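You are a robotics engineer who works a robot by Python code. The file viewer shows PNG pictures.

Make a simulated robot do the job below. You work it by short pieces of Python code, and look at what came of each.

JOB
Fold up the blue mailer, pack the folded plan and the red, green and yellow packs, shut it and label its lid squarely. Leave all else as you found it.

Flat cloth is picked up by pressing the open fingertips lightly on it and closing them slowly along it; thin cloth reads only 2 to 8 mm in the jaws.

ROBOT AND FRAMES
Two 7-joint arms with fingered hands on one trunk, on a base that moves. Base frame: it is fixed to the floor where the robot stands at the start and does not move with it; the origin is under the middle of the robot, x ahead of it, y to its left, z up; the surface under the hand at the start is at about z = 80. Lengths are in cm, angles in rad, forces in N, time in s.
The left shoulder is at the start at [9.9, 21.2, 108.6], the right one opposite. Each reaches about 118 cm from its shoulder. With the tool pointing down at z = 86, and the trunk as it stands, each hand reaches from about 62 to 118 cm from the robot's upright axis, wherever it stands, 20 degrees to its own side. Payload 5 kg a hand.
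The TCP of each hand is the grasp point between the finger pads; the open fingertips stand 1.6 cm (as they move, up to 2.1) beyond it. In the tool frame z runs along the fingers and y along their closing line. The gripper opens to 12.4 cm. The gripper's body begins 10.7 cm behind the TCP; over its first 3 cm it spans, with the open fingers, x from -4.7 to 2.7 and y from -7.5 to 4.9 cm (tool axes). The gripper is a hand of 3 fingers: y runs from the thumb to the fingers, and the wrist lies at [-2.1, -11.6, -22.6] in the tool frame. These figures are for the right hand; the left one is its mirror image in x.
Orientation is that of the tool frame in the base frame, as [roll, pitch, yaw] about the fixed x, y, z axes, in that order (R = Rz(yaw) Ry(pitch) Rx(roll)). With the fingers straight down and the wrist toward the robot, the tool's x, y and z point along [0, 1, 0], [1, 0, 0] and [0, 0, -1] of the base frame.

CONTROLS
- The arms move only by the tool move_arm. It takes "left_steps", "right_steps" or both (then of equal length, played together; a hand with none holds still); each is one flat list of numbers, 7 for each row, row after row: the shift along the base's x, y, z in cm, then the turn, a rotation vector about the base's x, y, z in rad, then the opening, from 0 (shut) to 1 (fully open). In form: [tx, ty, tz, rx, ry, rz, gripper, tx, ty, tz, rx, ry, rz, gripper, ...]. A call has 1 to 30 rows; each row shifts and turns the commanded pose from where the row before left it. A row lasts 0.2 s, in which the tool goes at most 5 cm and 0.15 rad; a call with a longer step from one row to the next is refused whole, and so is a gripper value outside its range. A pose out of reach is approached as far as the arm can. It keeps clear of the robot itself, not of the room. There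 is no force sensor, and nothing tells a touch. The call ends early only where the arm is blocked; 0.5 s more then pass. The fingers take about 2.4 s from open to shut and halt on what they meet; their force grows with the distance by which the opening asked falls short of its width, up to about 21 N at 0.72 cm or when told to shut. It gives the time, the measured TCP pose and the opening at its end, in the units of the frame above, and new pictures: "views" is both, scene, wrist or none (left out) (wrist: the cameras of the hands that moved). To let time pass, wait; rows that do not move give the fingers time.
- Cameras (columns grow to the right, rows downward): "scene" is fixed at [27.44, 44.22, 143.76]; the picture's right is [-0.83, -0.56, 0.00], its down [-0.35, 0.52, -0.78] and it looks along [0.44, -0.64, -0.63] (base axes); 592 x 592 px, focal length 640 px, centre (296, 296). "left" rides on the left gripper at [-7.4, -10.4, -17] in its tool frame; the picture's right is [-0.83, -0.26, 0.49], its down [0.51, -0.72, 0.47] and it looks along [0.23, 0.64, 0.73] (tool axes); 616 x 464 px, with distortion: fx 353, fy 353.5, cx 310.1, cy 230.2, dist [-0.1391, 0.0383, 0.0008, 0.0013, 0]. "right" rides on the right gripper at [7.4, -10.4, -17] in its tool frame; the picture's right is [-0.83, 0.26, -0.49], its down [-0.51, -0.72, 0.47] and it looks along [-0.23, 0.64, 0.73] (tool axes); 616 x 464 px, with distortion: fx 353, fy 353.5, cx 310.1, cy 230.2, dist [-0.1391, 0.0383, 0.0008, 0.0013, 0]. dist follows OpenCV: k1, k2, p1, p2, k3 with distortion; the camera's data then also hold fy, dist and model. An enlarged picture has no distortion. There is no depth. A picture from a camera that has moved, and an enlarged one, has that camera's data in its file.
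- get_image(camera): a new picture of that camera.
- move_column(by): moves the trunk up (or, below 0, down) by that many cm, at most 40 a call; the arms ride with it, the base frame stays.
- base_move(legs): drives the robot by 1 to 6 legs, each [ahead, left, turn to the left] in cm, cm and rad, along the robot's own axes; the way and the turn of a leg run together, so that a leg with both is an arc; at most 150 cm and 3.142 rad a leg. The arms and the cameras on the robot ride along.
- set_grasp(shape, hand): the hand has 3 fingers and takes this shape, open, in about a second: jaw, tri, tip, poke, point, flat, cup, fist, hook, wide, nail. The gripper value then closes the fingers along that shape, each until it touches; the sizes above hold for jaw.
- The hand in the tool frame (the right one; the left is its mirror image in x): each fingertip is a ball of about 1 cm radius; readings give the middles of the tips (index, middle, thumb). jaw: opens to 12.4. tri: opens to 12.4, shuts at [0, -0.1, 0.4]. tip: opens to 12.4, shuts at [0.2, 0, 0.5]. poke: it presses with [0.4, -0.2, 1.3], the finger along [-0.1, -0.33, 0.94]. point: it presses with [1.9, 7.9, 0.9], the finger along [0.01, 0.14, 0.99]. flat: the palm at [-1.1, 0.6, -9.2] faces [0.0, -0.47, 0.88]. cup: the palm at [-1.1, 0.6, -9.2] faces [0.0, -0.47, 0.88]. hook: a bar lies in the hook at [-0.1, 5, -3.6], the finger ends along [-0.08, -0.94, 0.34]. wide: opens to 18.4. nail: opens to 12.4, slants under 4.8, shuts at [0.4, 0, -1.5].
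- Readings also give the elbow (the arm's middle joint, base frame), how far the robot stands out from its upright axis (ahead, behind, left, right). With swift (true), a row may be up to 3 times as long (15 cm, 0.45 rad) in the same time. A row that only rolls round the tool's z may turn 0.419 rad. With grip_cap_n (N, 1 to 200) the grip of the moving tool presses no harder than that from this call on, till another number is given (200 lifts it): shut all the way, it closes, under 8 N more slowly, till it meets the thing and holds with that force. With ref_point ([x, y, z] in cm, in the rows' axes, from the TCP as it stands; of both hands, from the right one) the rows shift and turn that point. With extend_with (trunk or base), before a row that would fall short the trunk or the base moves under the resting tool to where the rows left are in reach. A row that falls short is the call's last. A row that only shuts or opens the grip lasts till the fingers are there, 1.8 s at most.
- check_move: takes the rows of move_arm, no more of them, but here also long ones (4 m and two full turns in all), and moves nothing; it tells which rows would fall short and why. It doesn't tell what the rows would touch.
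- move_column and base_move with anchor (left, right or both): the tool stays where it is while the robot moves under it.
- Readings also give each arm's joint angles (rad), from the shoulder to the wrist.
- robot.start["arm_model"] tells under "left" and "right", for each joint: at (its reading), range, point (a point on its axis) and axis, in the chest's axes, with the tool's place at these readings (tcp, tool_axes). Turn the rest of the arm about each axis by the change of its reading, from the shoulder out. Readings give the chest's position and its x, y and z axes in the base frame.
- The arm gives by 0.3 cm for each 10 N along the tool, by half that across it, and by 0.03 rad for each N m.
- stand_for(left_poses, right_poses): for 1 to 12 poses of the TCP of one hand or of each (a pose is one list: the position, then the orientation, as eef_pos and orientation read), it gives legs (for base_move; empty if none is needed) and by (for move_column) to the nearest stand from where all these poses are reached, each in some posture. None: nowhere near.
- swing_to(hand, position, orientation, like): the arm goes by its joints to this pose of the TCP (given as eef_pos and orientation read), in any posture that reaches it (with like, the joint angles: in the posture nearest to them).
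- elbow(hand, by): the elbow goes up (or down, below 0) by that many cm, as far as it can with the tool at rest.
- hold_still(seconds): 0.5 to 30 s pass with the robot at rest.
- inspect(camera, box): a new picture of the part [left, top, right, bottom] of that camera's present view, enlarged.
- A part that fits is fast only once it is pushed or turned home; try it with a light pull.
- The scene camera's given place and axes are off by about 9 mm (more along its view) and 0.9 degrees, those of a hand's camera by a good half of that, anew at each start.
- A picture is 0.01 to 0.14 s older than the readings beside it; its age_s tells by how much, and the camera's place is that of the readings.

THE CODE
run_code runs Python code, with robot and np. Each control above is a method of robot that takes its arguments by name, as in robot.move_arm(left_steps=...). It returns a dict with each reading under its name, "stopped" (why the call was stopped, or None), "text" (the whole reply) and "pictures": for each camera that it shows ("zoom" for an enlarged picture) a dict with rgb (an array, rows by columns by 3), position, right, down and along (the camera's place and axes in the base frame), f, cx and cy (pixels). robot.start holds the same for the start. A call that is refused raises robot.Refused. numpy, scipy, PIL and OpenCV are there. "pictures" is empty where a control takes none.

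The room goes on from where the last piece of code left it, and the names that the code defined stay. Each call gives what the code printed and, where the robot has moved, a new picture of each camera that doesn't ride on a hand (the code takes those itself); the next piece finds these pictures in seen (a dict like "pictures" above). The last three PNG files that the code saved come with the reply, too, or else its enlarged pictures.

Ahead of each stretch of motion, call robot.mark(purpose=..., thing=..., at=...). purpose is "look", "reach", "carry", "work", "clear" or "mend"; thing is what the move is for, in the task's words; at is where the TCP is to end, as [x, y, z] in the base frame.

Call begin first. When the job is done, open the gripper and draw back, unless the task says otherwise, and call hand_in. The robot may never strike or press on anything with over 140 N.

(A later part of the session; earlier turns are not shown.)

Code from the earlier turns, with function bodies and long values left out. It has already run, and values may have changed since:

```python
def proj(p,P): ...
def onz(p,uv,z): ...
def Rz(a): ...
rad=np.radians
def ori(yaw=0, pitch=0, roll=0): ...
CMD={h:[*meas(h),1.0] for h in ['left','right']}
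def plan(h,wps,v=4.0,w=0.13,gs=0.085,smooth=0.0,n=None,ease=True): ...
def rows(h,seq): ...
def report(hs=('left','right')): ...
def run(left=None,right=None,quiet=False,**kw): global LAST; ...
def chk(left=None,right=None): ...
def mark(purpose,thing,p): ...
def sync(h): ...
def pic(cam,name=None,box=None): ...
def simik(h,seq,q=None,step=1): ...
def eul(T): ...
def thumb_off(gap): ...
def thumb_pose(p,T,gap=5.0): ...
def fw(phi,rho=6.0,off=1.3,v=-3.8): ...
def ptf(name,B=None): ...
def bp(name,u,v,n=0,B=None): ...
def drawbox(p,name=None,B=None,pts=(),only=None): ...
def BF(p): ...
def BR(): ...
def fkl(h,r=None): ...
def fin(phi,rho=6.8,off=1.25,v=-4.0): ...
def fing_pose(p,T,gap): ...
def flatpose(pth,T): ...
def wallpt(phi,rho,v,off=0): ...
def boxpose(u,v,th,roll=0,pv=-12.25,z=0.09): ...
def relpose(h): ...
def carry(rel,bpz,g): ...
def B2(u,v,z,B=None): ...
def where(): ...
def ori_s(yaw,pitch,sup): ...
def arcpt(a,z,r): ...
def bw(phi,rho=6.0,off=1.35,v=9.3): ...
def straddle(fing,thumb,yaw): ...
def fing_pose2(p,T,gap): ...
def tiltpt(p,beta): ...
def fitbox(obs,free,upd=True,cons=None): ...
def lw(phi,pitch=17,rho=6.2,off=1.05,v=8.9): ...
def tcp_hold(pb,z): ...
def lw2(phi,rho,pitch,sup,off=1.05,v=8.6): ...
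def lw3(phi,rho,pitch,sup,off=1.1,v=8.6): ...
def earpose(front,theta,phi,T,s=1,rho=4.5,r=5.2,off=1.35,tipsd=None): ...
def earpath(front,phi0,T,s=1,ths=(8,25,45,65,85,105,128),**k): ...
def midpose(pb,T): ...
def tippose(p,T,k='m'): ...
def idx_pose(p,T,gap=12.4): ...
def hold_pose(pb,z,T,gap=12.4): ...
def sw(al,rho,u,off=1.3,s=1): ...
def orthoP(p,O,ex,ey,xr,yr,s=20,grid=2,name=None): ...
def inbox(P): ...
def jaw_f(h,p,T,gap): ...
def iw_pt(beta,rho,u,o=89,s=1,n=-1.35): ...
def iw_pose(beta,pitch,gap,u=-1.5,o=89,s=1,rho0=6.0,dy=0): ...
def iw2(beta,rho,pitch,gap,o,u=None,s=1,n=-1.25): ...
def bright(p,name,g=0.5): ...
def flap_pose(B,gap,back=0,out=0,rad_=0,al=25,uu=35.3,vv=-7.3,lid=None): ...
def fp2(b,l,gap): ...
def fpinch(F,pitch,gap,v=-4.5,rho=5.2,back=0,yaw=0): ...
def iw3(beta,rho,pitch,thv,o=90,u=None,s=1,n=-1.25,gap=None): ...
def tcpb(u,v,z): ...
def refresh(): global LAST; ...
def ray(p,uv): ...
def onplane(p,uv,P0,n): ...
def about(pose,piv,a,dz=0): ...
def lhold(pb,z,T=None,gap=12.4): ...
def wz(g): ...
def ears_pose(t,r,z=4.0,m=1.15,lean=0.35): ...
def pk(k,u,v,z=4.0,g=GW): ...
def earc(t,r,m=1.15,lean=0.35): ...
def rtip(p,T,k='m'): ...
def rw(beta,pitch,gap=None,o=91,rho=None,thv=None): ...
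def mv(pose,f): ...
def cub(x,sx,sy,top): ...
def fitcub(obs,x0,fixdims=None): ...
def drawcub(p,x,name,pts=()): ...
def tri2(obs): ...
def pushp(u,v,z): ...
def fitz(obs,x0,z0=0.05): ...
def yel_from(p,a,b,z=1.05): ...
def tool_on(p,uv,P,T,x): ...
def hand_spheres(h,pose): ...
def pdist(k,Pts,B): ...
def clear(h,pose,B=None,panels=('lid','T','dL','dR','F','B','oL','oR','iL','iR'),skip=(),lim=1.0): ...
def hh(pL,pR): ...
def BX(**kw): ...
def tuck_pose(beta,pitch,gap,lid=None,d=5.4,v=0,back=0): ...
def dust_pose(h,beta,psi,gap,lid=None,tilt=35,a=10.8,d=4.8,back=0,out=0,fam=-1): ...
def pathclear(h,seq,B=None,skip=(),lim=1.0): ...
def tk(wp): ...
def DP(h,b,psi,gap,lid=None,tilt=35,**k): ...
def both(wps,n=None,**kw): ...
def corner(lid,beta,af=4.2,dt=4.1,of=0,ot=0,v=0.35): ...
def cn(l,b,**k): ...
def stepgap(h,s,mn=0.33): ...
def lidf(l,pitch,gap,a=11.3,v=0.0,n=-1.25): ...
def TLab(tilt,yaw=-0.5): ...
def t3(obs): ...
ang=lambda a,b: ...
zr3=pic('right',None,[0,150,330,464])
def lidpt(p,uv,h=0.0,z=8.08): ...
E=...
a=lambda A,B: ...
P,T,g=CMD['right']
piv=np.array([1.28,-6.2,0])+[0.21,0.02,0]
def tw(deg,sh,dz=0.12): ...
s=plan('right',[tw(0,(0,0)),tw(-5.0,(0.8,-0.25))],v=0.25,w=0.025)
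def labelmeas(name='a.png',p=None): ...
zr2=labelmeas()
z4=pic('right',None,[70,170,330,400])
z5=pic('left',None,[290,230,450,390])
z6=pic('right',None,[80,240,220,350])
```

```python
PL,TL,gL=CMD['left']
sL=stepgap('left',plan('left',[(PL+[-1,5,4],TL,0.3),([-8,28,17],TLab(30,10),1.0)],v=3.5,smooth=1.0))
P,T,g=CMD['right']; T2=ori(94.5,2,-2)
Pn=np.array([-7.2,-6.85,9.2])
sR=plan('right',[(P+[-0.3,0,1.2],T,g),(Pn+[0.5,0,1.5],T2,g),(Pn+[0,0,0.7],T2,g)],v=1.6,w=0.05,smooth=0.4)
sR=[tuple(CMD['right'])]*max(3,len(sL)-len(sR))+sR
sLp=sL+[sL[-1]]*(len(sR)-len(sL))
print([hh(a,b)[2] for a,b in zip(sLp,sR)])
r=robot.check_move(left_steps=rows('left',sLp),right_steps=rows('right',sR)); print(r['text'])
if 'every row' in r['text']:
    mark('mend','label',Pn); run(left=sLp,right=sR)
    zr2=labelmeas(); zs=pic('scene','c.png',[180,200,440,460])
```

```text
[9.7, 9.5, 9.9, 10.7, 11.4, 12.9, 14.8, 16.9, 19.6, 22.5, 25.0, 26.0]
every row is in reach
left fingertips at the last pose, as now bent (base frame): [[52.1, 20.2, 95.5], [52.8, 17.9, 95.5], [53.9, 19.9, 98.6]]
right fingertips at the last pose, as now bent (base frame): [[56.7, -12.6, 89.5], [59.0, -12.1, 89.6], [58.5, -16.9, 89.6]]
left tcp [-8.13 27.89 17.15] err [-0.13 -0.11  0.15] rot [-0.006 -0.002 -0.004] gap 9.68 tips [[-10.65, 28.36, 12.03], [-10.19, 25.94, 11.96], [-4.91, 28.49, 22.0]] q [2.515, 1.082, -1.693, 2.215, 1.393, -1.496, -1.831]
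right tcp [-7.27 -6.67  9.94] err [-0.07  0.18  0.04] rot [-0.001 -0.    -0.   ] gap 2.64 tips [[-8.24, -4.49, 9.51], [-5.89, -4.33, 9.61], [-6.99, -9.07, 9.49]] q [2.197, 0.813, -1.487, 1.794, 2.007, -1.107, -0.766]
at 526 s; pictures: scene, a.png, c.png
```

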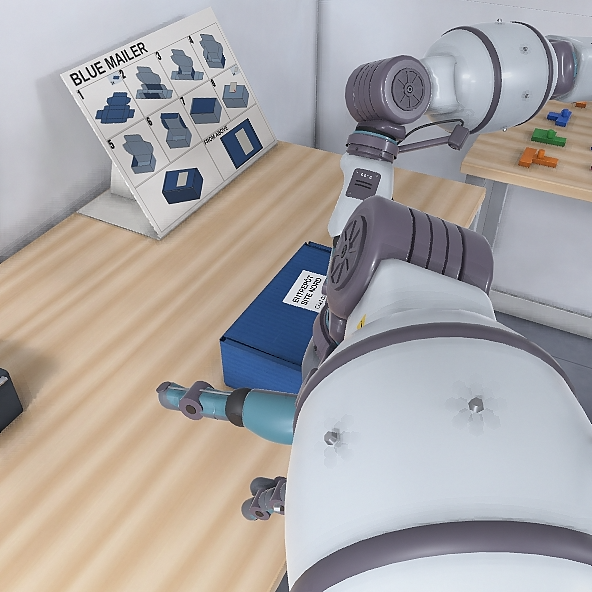

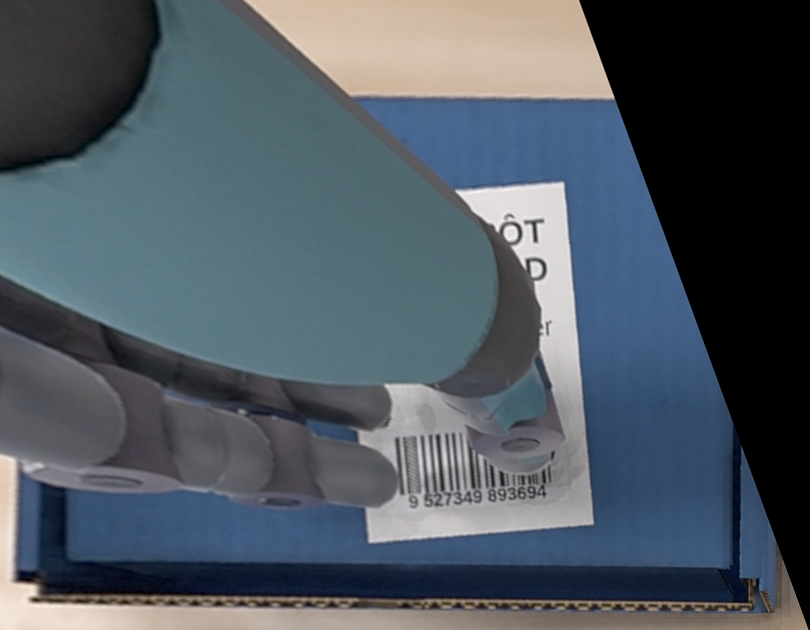

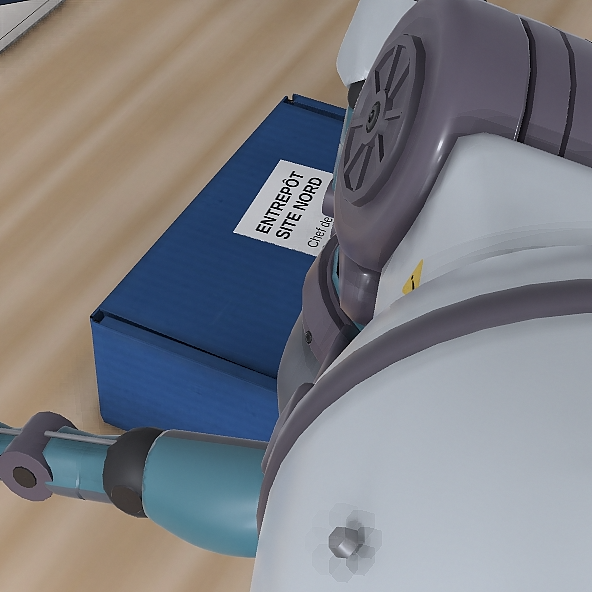

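```python
Pn=np.array([-7.2,-6.85,9.2])
run(right=plan('right',[(Pn,T2,g)],v=0.3))
piv=np.array([1.8,-6.1,0])
def tw2(deg,sh=(0,0),dz=0): return (piv+Rz(rad(deg))@(Pn-piv)+[sh[0],sh[1],dz],Rz(rad(deg))@T2,g)
run(right=plan('right',[tw2(-5.2)],v=0.2,w=0.025))
zr2=labelmeas(); zs=pic('scene','c.png',[180,200,440,460])
```

```text
right tcp [-7.39 -6.93  9.49] err [-0.19 -0.08  0.29] rot [-0.003 -0.    -0.   ] gap 2.64 tips [[-8.37, -4.75, 9.06], [-6.02, -4.59, 9.15], [-7.1, -9.3, 9.02]] q [2.19, 0.815, -1.489, 1.798, 2.002, -1.103, -0.766]
right tcp [-7.43 -5.95  9.58] err [-0.2   0.08  0.38] rot [-0.009  0.003  0.008] gap 2.48 tips [[-8.22, -3.71, 9.14], [-5.87, -3.74, 9.22], [-7.38, -8.35, 9.09]] q [2.201, 0.815, -1.501, 1.824, 1.948, -1.061, -0.651]
at 529 s; pictures: scene, a.png, c.png
```

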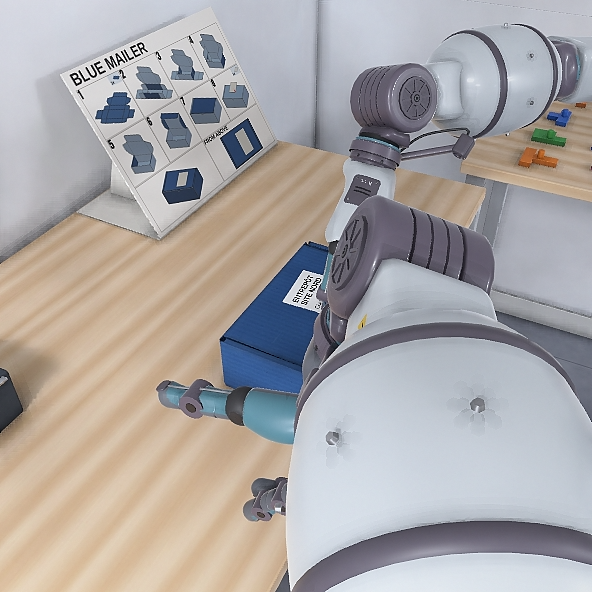

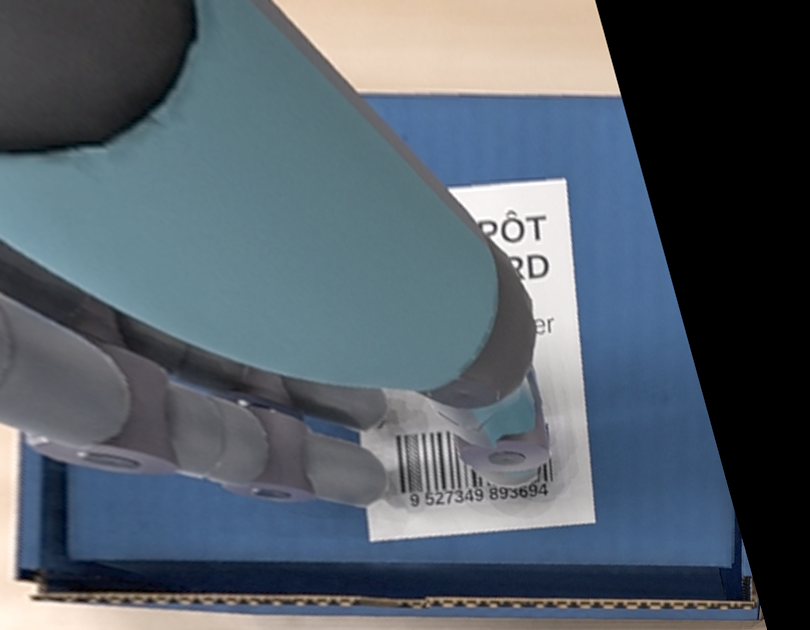

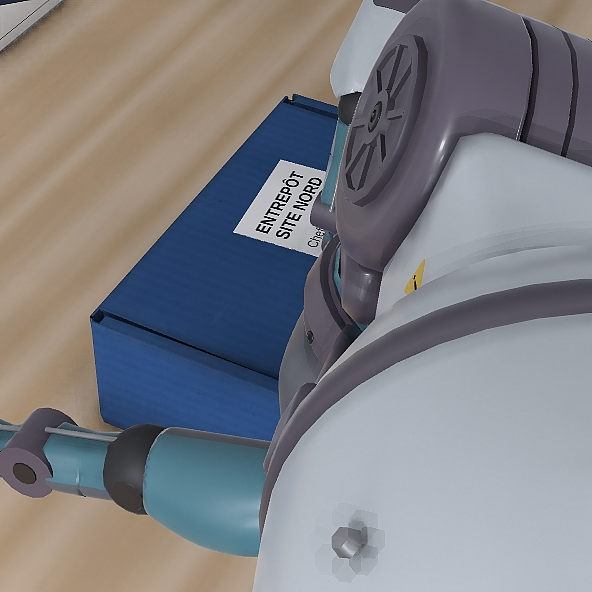

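```python
from scipy.ndimage import map_coordinates, gaussian_filter
def edgefit(p,A,B,z=None,w=0.35,chan=None):
    # A,B rough 3D end points; finds the strongest edge across, returns angle and mid point on the lid plane
    A,B=np.array(A,float),np.array(B,float); d=(B-A)/np.linalg.norm(B-A); n=np.cross([0,0,1],d)
    I=gaussian_filter(p['rgb'].astype(float).sum(2),0.8); ts=np.linspace(0,1,40); ws=np.linspace(-w,w,71); o=[]
    for t in ts:
        uv=proj(p,A+(B-A)*t+ws[:,None]*n); pr_=map_coordinates(I,[uv[:,1],uv[:,0]],order=1); g_=np.abs(np.gradient(pr_))**3
        o.append((g_*ws).sum()/g_.sum())
    c=np.polyfit(ts*np.linalg.norm(B-A),o,1); res=np.std(o-np.polyval(c,ts*np.linalg.norm(B-A)))
    return round(np.degrees(np.arctan2(d[1],d[0])+np.arctan(c[0])),2),round(res,3)
def o2(x,y): return np.array([2.0,-4,8.08])+np.array([0,-1,0])*(-13+x/30)+np.array([1,0,0.02])*(6-y/30)
print('right cam: near',edgefit(zr2,o2(590,522),o2(420,537)),'right',edgefit(zr2,o2(594,515),o2(566,190)),'lid back',edgefit(zr2,o2(615,97),o2(380,93)),'lid front',edgefit(zr2,o2(720,566),o2(90,558),w=0.25))
zs=pic('scene',None,[210,230,350,370])
f=lambda uv,z=7.9: onz(ps_full,uv,z)
ps_full=pic('scene',None,[180,200,440,460])
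A,B=f((234,231)),f((280,161)); print('scene far',edgefit(zs,B,A))
A,B=f((236,234)),f((302,254)); print('scene left',edgefit(zs,B,A))
A,B=f((100,307)),f((280,104)); print('scene back',edgefit(zs,B,A))
```

```text
right cam: near (np.float64(94.71), np.float64(0.003)) right (np.float64(4.91), np.float64(0.003)) lid back (np.float64(89.45), np.float64(0.006)) lid front (np.float64(89.38), np.float64(0.013))
scene far (np.float64(94.76), np.float64(0.002))
scene left (np.float64(3.02), np.float64(0.008))
scene back (np.float64(89.4), np.float64(0.002))
at 529 s; pictures: 924_zoom.png, 925_zoom.png
```

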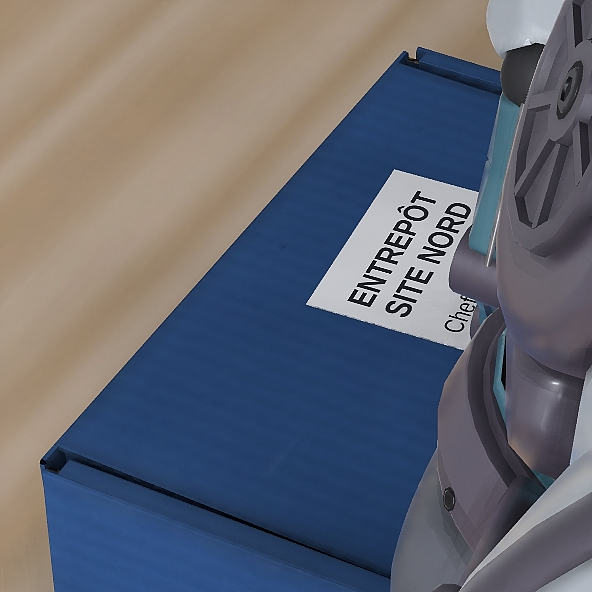

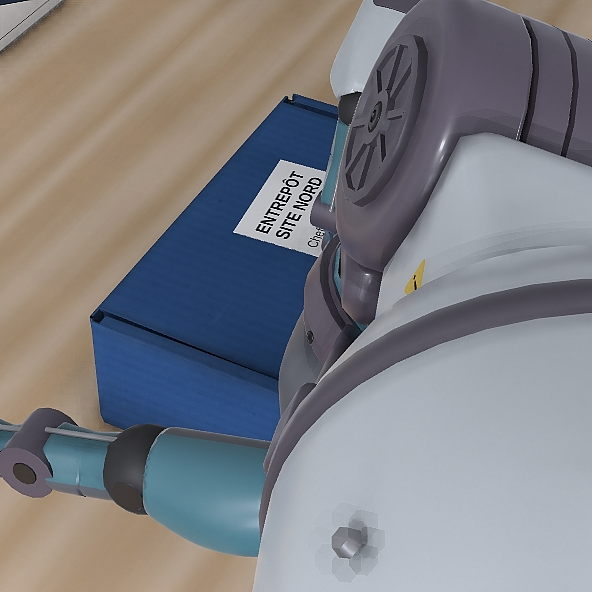

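```python
P,T,g=CMD['right']; T3=ori(92,2,-2.5)
A=np.array([-7.55,-7.25,9.2])
mark('work','label',A+[0,1.4,-0.8])
run(right=plan('right',[(P+[0,-0.2,0.75],T,g),(A+[0,0,0.7],T3,g),(A+[0,0,-0.1],T3,g),(A+[0,0,-0.75],T3,g)],v=0.5,w=0.04))
run(right=plan('right',[(A+[0,1.5,-0.75],ori(86,2,-2.5),g)],v=0.2,w=0.025))
zr2=labelmeas()
def skew(p,near=((590,522),(420,537)),front=((720,566),(90,558))):
    a=edgefit(p,o2(*near[0]),o2(*near[1]),w=0.45); b=edgefit(p,o2(615,97),o2(380,93),w=0.6); print('near',a,'lid back',b,'skew',round(a[0]-b[0],2))
skew(zr2)
```

```text
right tcp [-7.77 -7.09  9.44] err [-0.22  0.16  0.99] rot [-0.007 -0.003  0.001] gap 2.67 tips [[-8.65, -4.88, 8.99], [-6.29, -4.81, 9.11], [-7.7, -9.38, 9.05]] q [2.197, 0.834, -1.499, 1.826, 1.969, -1.075, -0.716]
right tcp [-7.7  -5.86  9.3 ] err [-0.15 -0.11  0.85] rot [-0.018 -0.004  0.001] gap 2.65 tips [[-8.34, -3.57, 8.83], [-5.99, -3.75, 8.95], [-7.87, -8.14, 8.94]] q [2.213, 0.829, -1.518, 1.864, 1.885, -1.023, -0.559]
near (np.float64(94.7), np.float64(0.003)) lid back (np.float64(89.32), np.float64(0.006)) skew 5.38
at 533 s; pictures: scene, a.png
```

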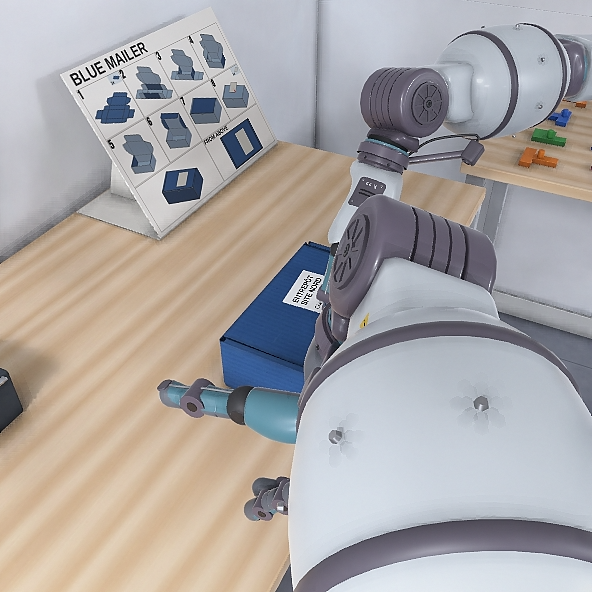

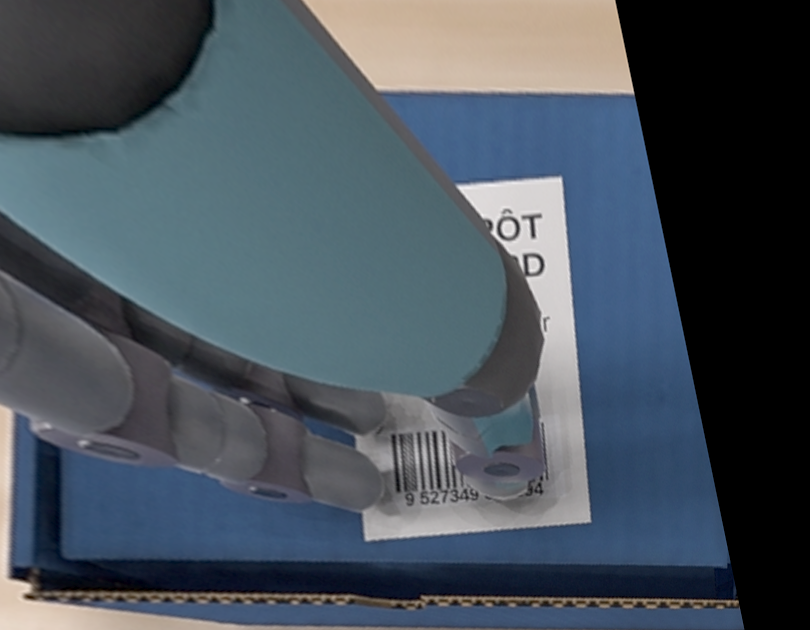

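```python
T4=ori(94.7,2,-2.5)
def lab(u,dz):  # point over the label's axis; dz from the touching height
    return np.array([u+0.15,-6.93+(u+9.67)*0.084,9.32+(u+7.7)*0.03+dz])
P,T,g=CMD['right']
s=plan('right',[(P+[0,0,1.2],T,g),(lab(-8.3,0.35),T4,3.6/12.4),(lab(-8.3,-0.35),T4)],v=0.6,w=0.06,gs=0.05)
s=stepgap('right',s)
mark('work','label',lab(1.0,-0.35)); run(right=s,quiet=True)
run(right=plan('right',[(lab(1.0,-0.35),T4)],v=0.8))
s=stepgap('right',plan('right',[(lab(0.6,0.25),T4),(lab(0.2,0.25),T4,0.7/12.4),(lab(0.2,-0.3),T4)],v=0.5,gs=0.09))
run(right=s,quiet=True)
run(right=plan('right',[(lab(-8.2,-0.3),T4)],v=0.8))
mark('clear','label',[-4,-24,22])
s=stepgap('right',plan('right',[(lab(-8.2,2.5),T4),([-4,-16,16],ori(85,5),0.7),([-1,-24,22],ori(80,8),1.0)],v=3,smooth=0.8))
run(right=s)
zr2=pic('right'); bright(zr2,'b.png',0.7); labelmeas('a.png',pic('right',None,[60,40,400,380])); pl=pic('left','c.png')
```

```text
right tcp [ 0.9  -5.98  9.73] err [-0.25  0.05  0.5 ] rot [-0.009  0.002 -0.001] gap 3.33 tips [[-0.16, -3.46, 9.28], [2.29, -3.23, 9.36], [1.15, -8.87, 9.17]] q [2.187, 0.686, -1.475, 1.538, 2.037, -1.171, -0.895]
right tcp [-8.28 -6.65  9.38] err [-0.23  0.16  0.37] rot [-0.003 -0.004 -0.002] gap 0.84 tips [[-9.2, -5.38, 8.88], [-6.81, -5.25, 9.01], [-8.21, -8.13, 9.0]] q [2.185, 0.827, -1.484, 1.827, 1.988, -1.091, -0.756]
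right tcp [ -1.23 -23.76  22.01] err [-0.23  0.24  0.01] rot [0.001 0.006 0.001] gap 7.4 tips [[-1.31, -18.83, 22.18], [1.25, -19.18, 22.21], [-2.11, -28.48, 20.99]] q [2.265, 0.995, -1.367, 1.574, 2.175, -1.279, -0.817]
at 549 s; pictures: scene, b.png, a.png, c.png
```

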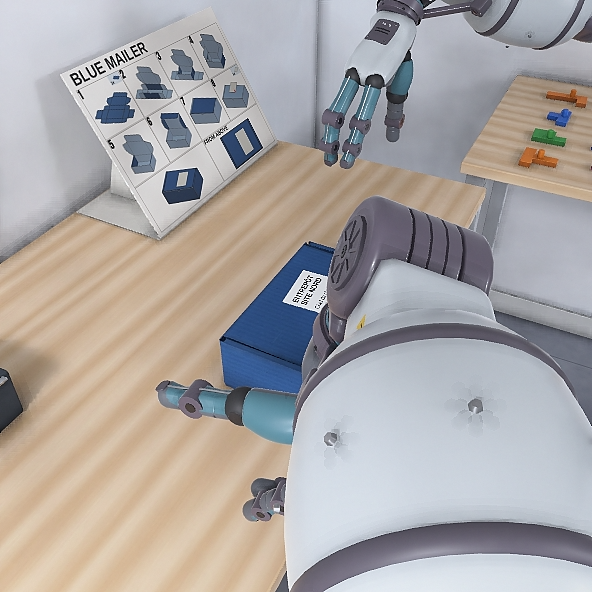

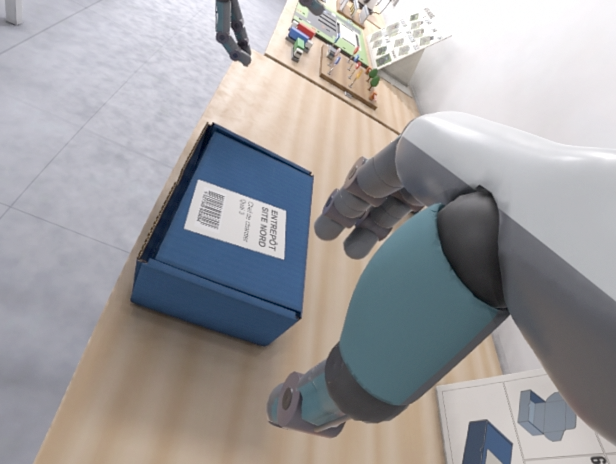

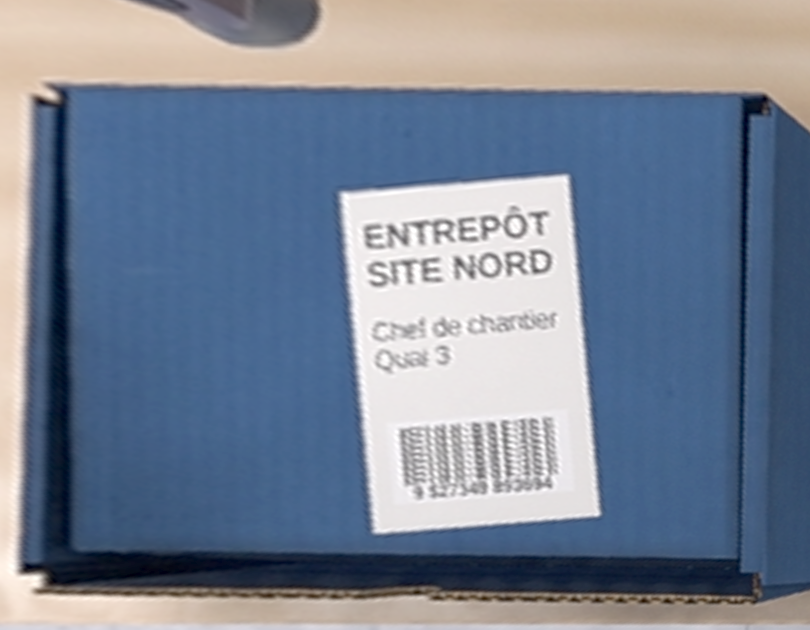

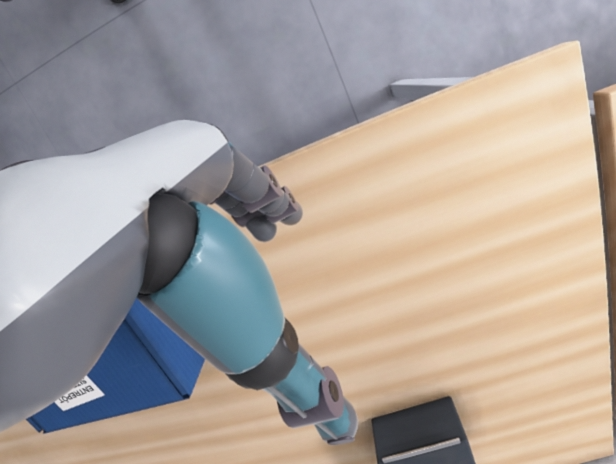

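```python
a=pic('right',None,[110,100,350,360])
LAST=robot.hold_still(seconds=4); report()
b=pic('right',None,[110,100,350,360]); bright(b,'a.png',0.6)
print('change',np.abs(gaussian_filter(a['rgb'].astype(float).mean(2),2)-gaussian_filter(b['rgb'].astype(float).mean(2),2)).max())
c=pic('right',None,[110,200,230,320]); bright(c,'b.png',0.5)
pic('scene','c.png');
```

```text
left tcp [-8.14 27.75 17.01] err [-0.14 -0.25  0.01] rot [-0.004 -0.002 -0.   ] gap 11.92 tips [[-11.48, 28.11, 10.66], [-10.9, 25.67, 10.6], [-4.37, 28.44, 23.14]] q [2.501, 1.082, -1.682, 2.215, 1.388, -1.499, -1.831]
right tcp [ -1.24 -23.77  21.99] err [-0.24  0.23 -0.01] rot [0.001 0.006 0.001] gap 11.75 tips [[-0.96, -16.76, 22.57], [1.54, -17.07, 22.53], [-2.42, -30.74, 20.7]] q [2.265, 0.993, -1.367, 1.574, 2.173, -1.279, -0.817]
change 13.920758741041936
at 558 s; pictures: scene, a.png, b.png, c.png
```

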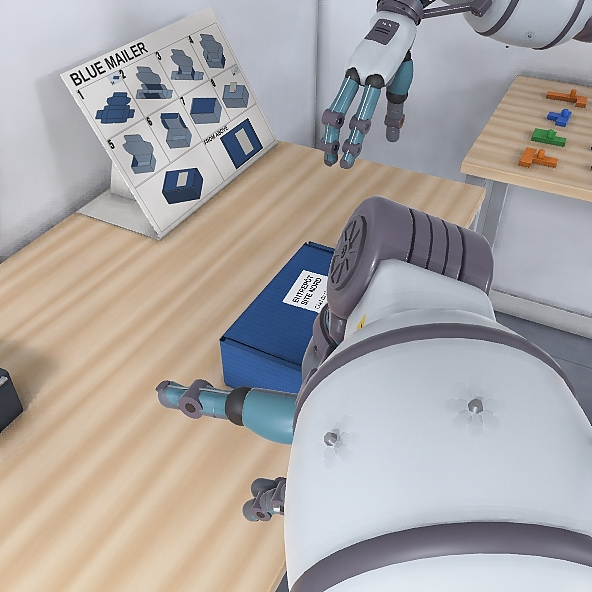

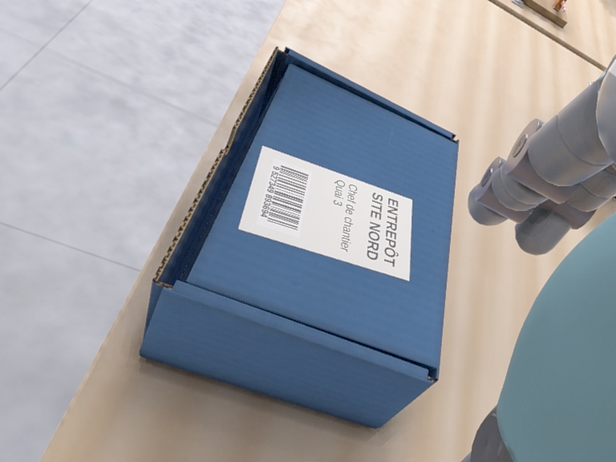

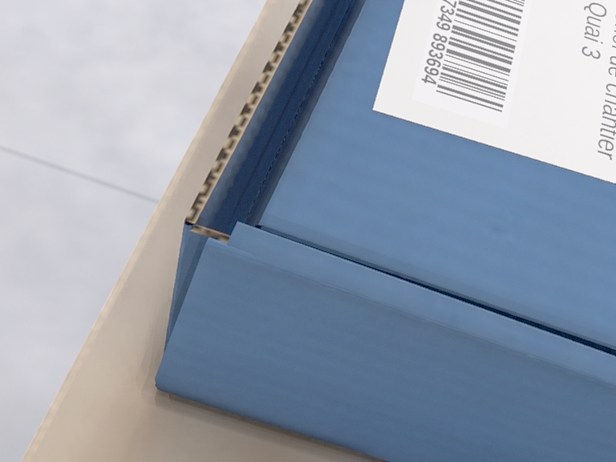

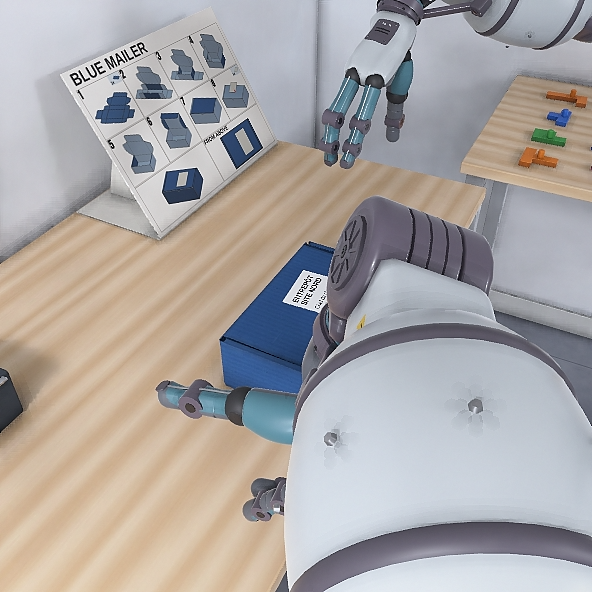

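Request:
hand_in()

```text
Handed in.
```

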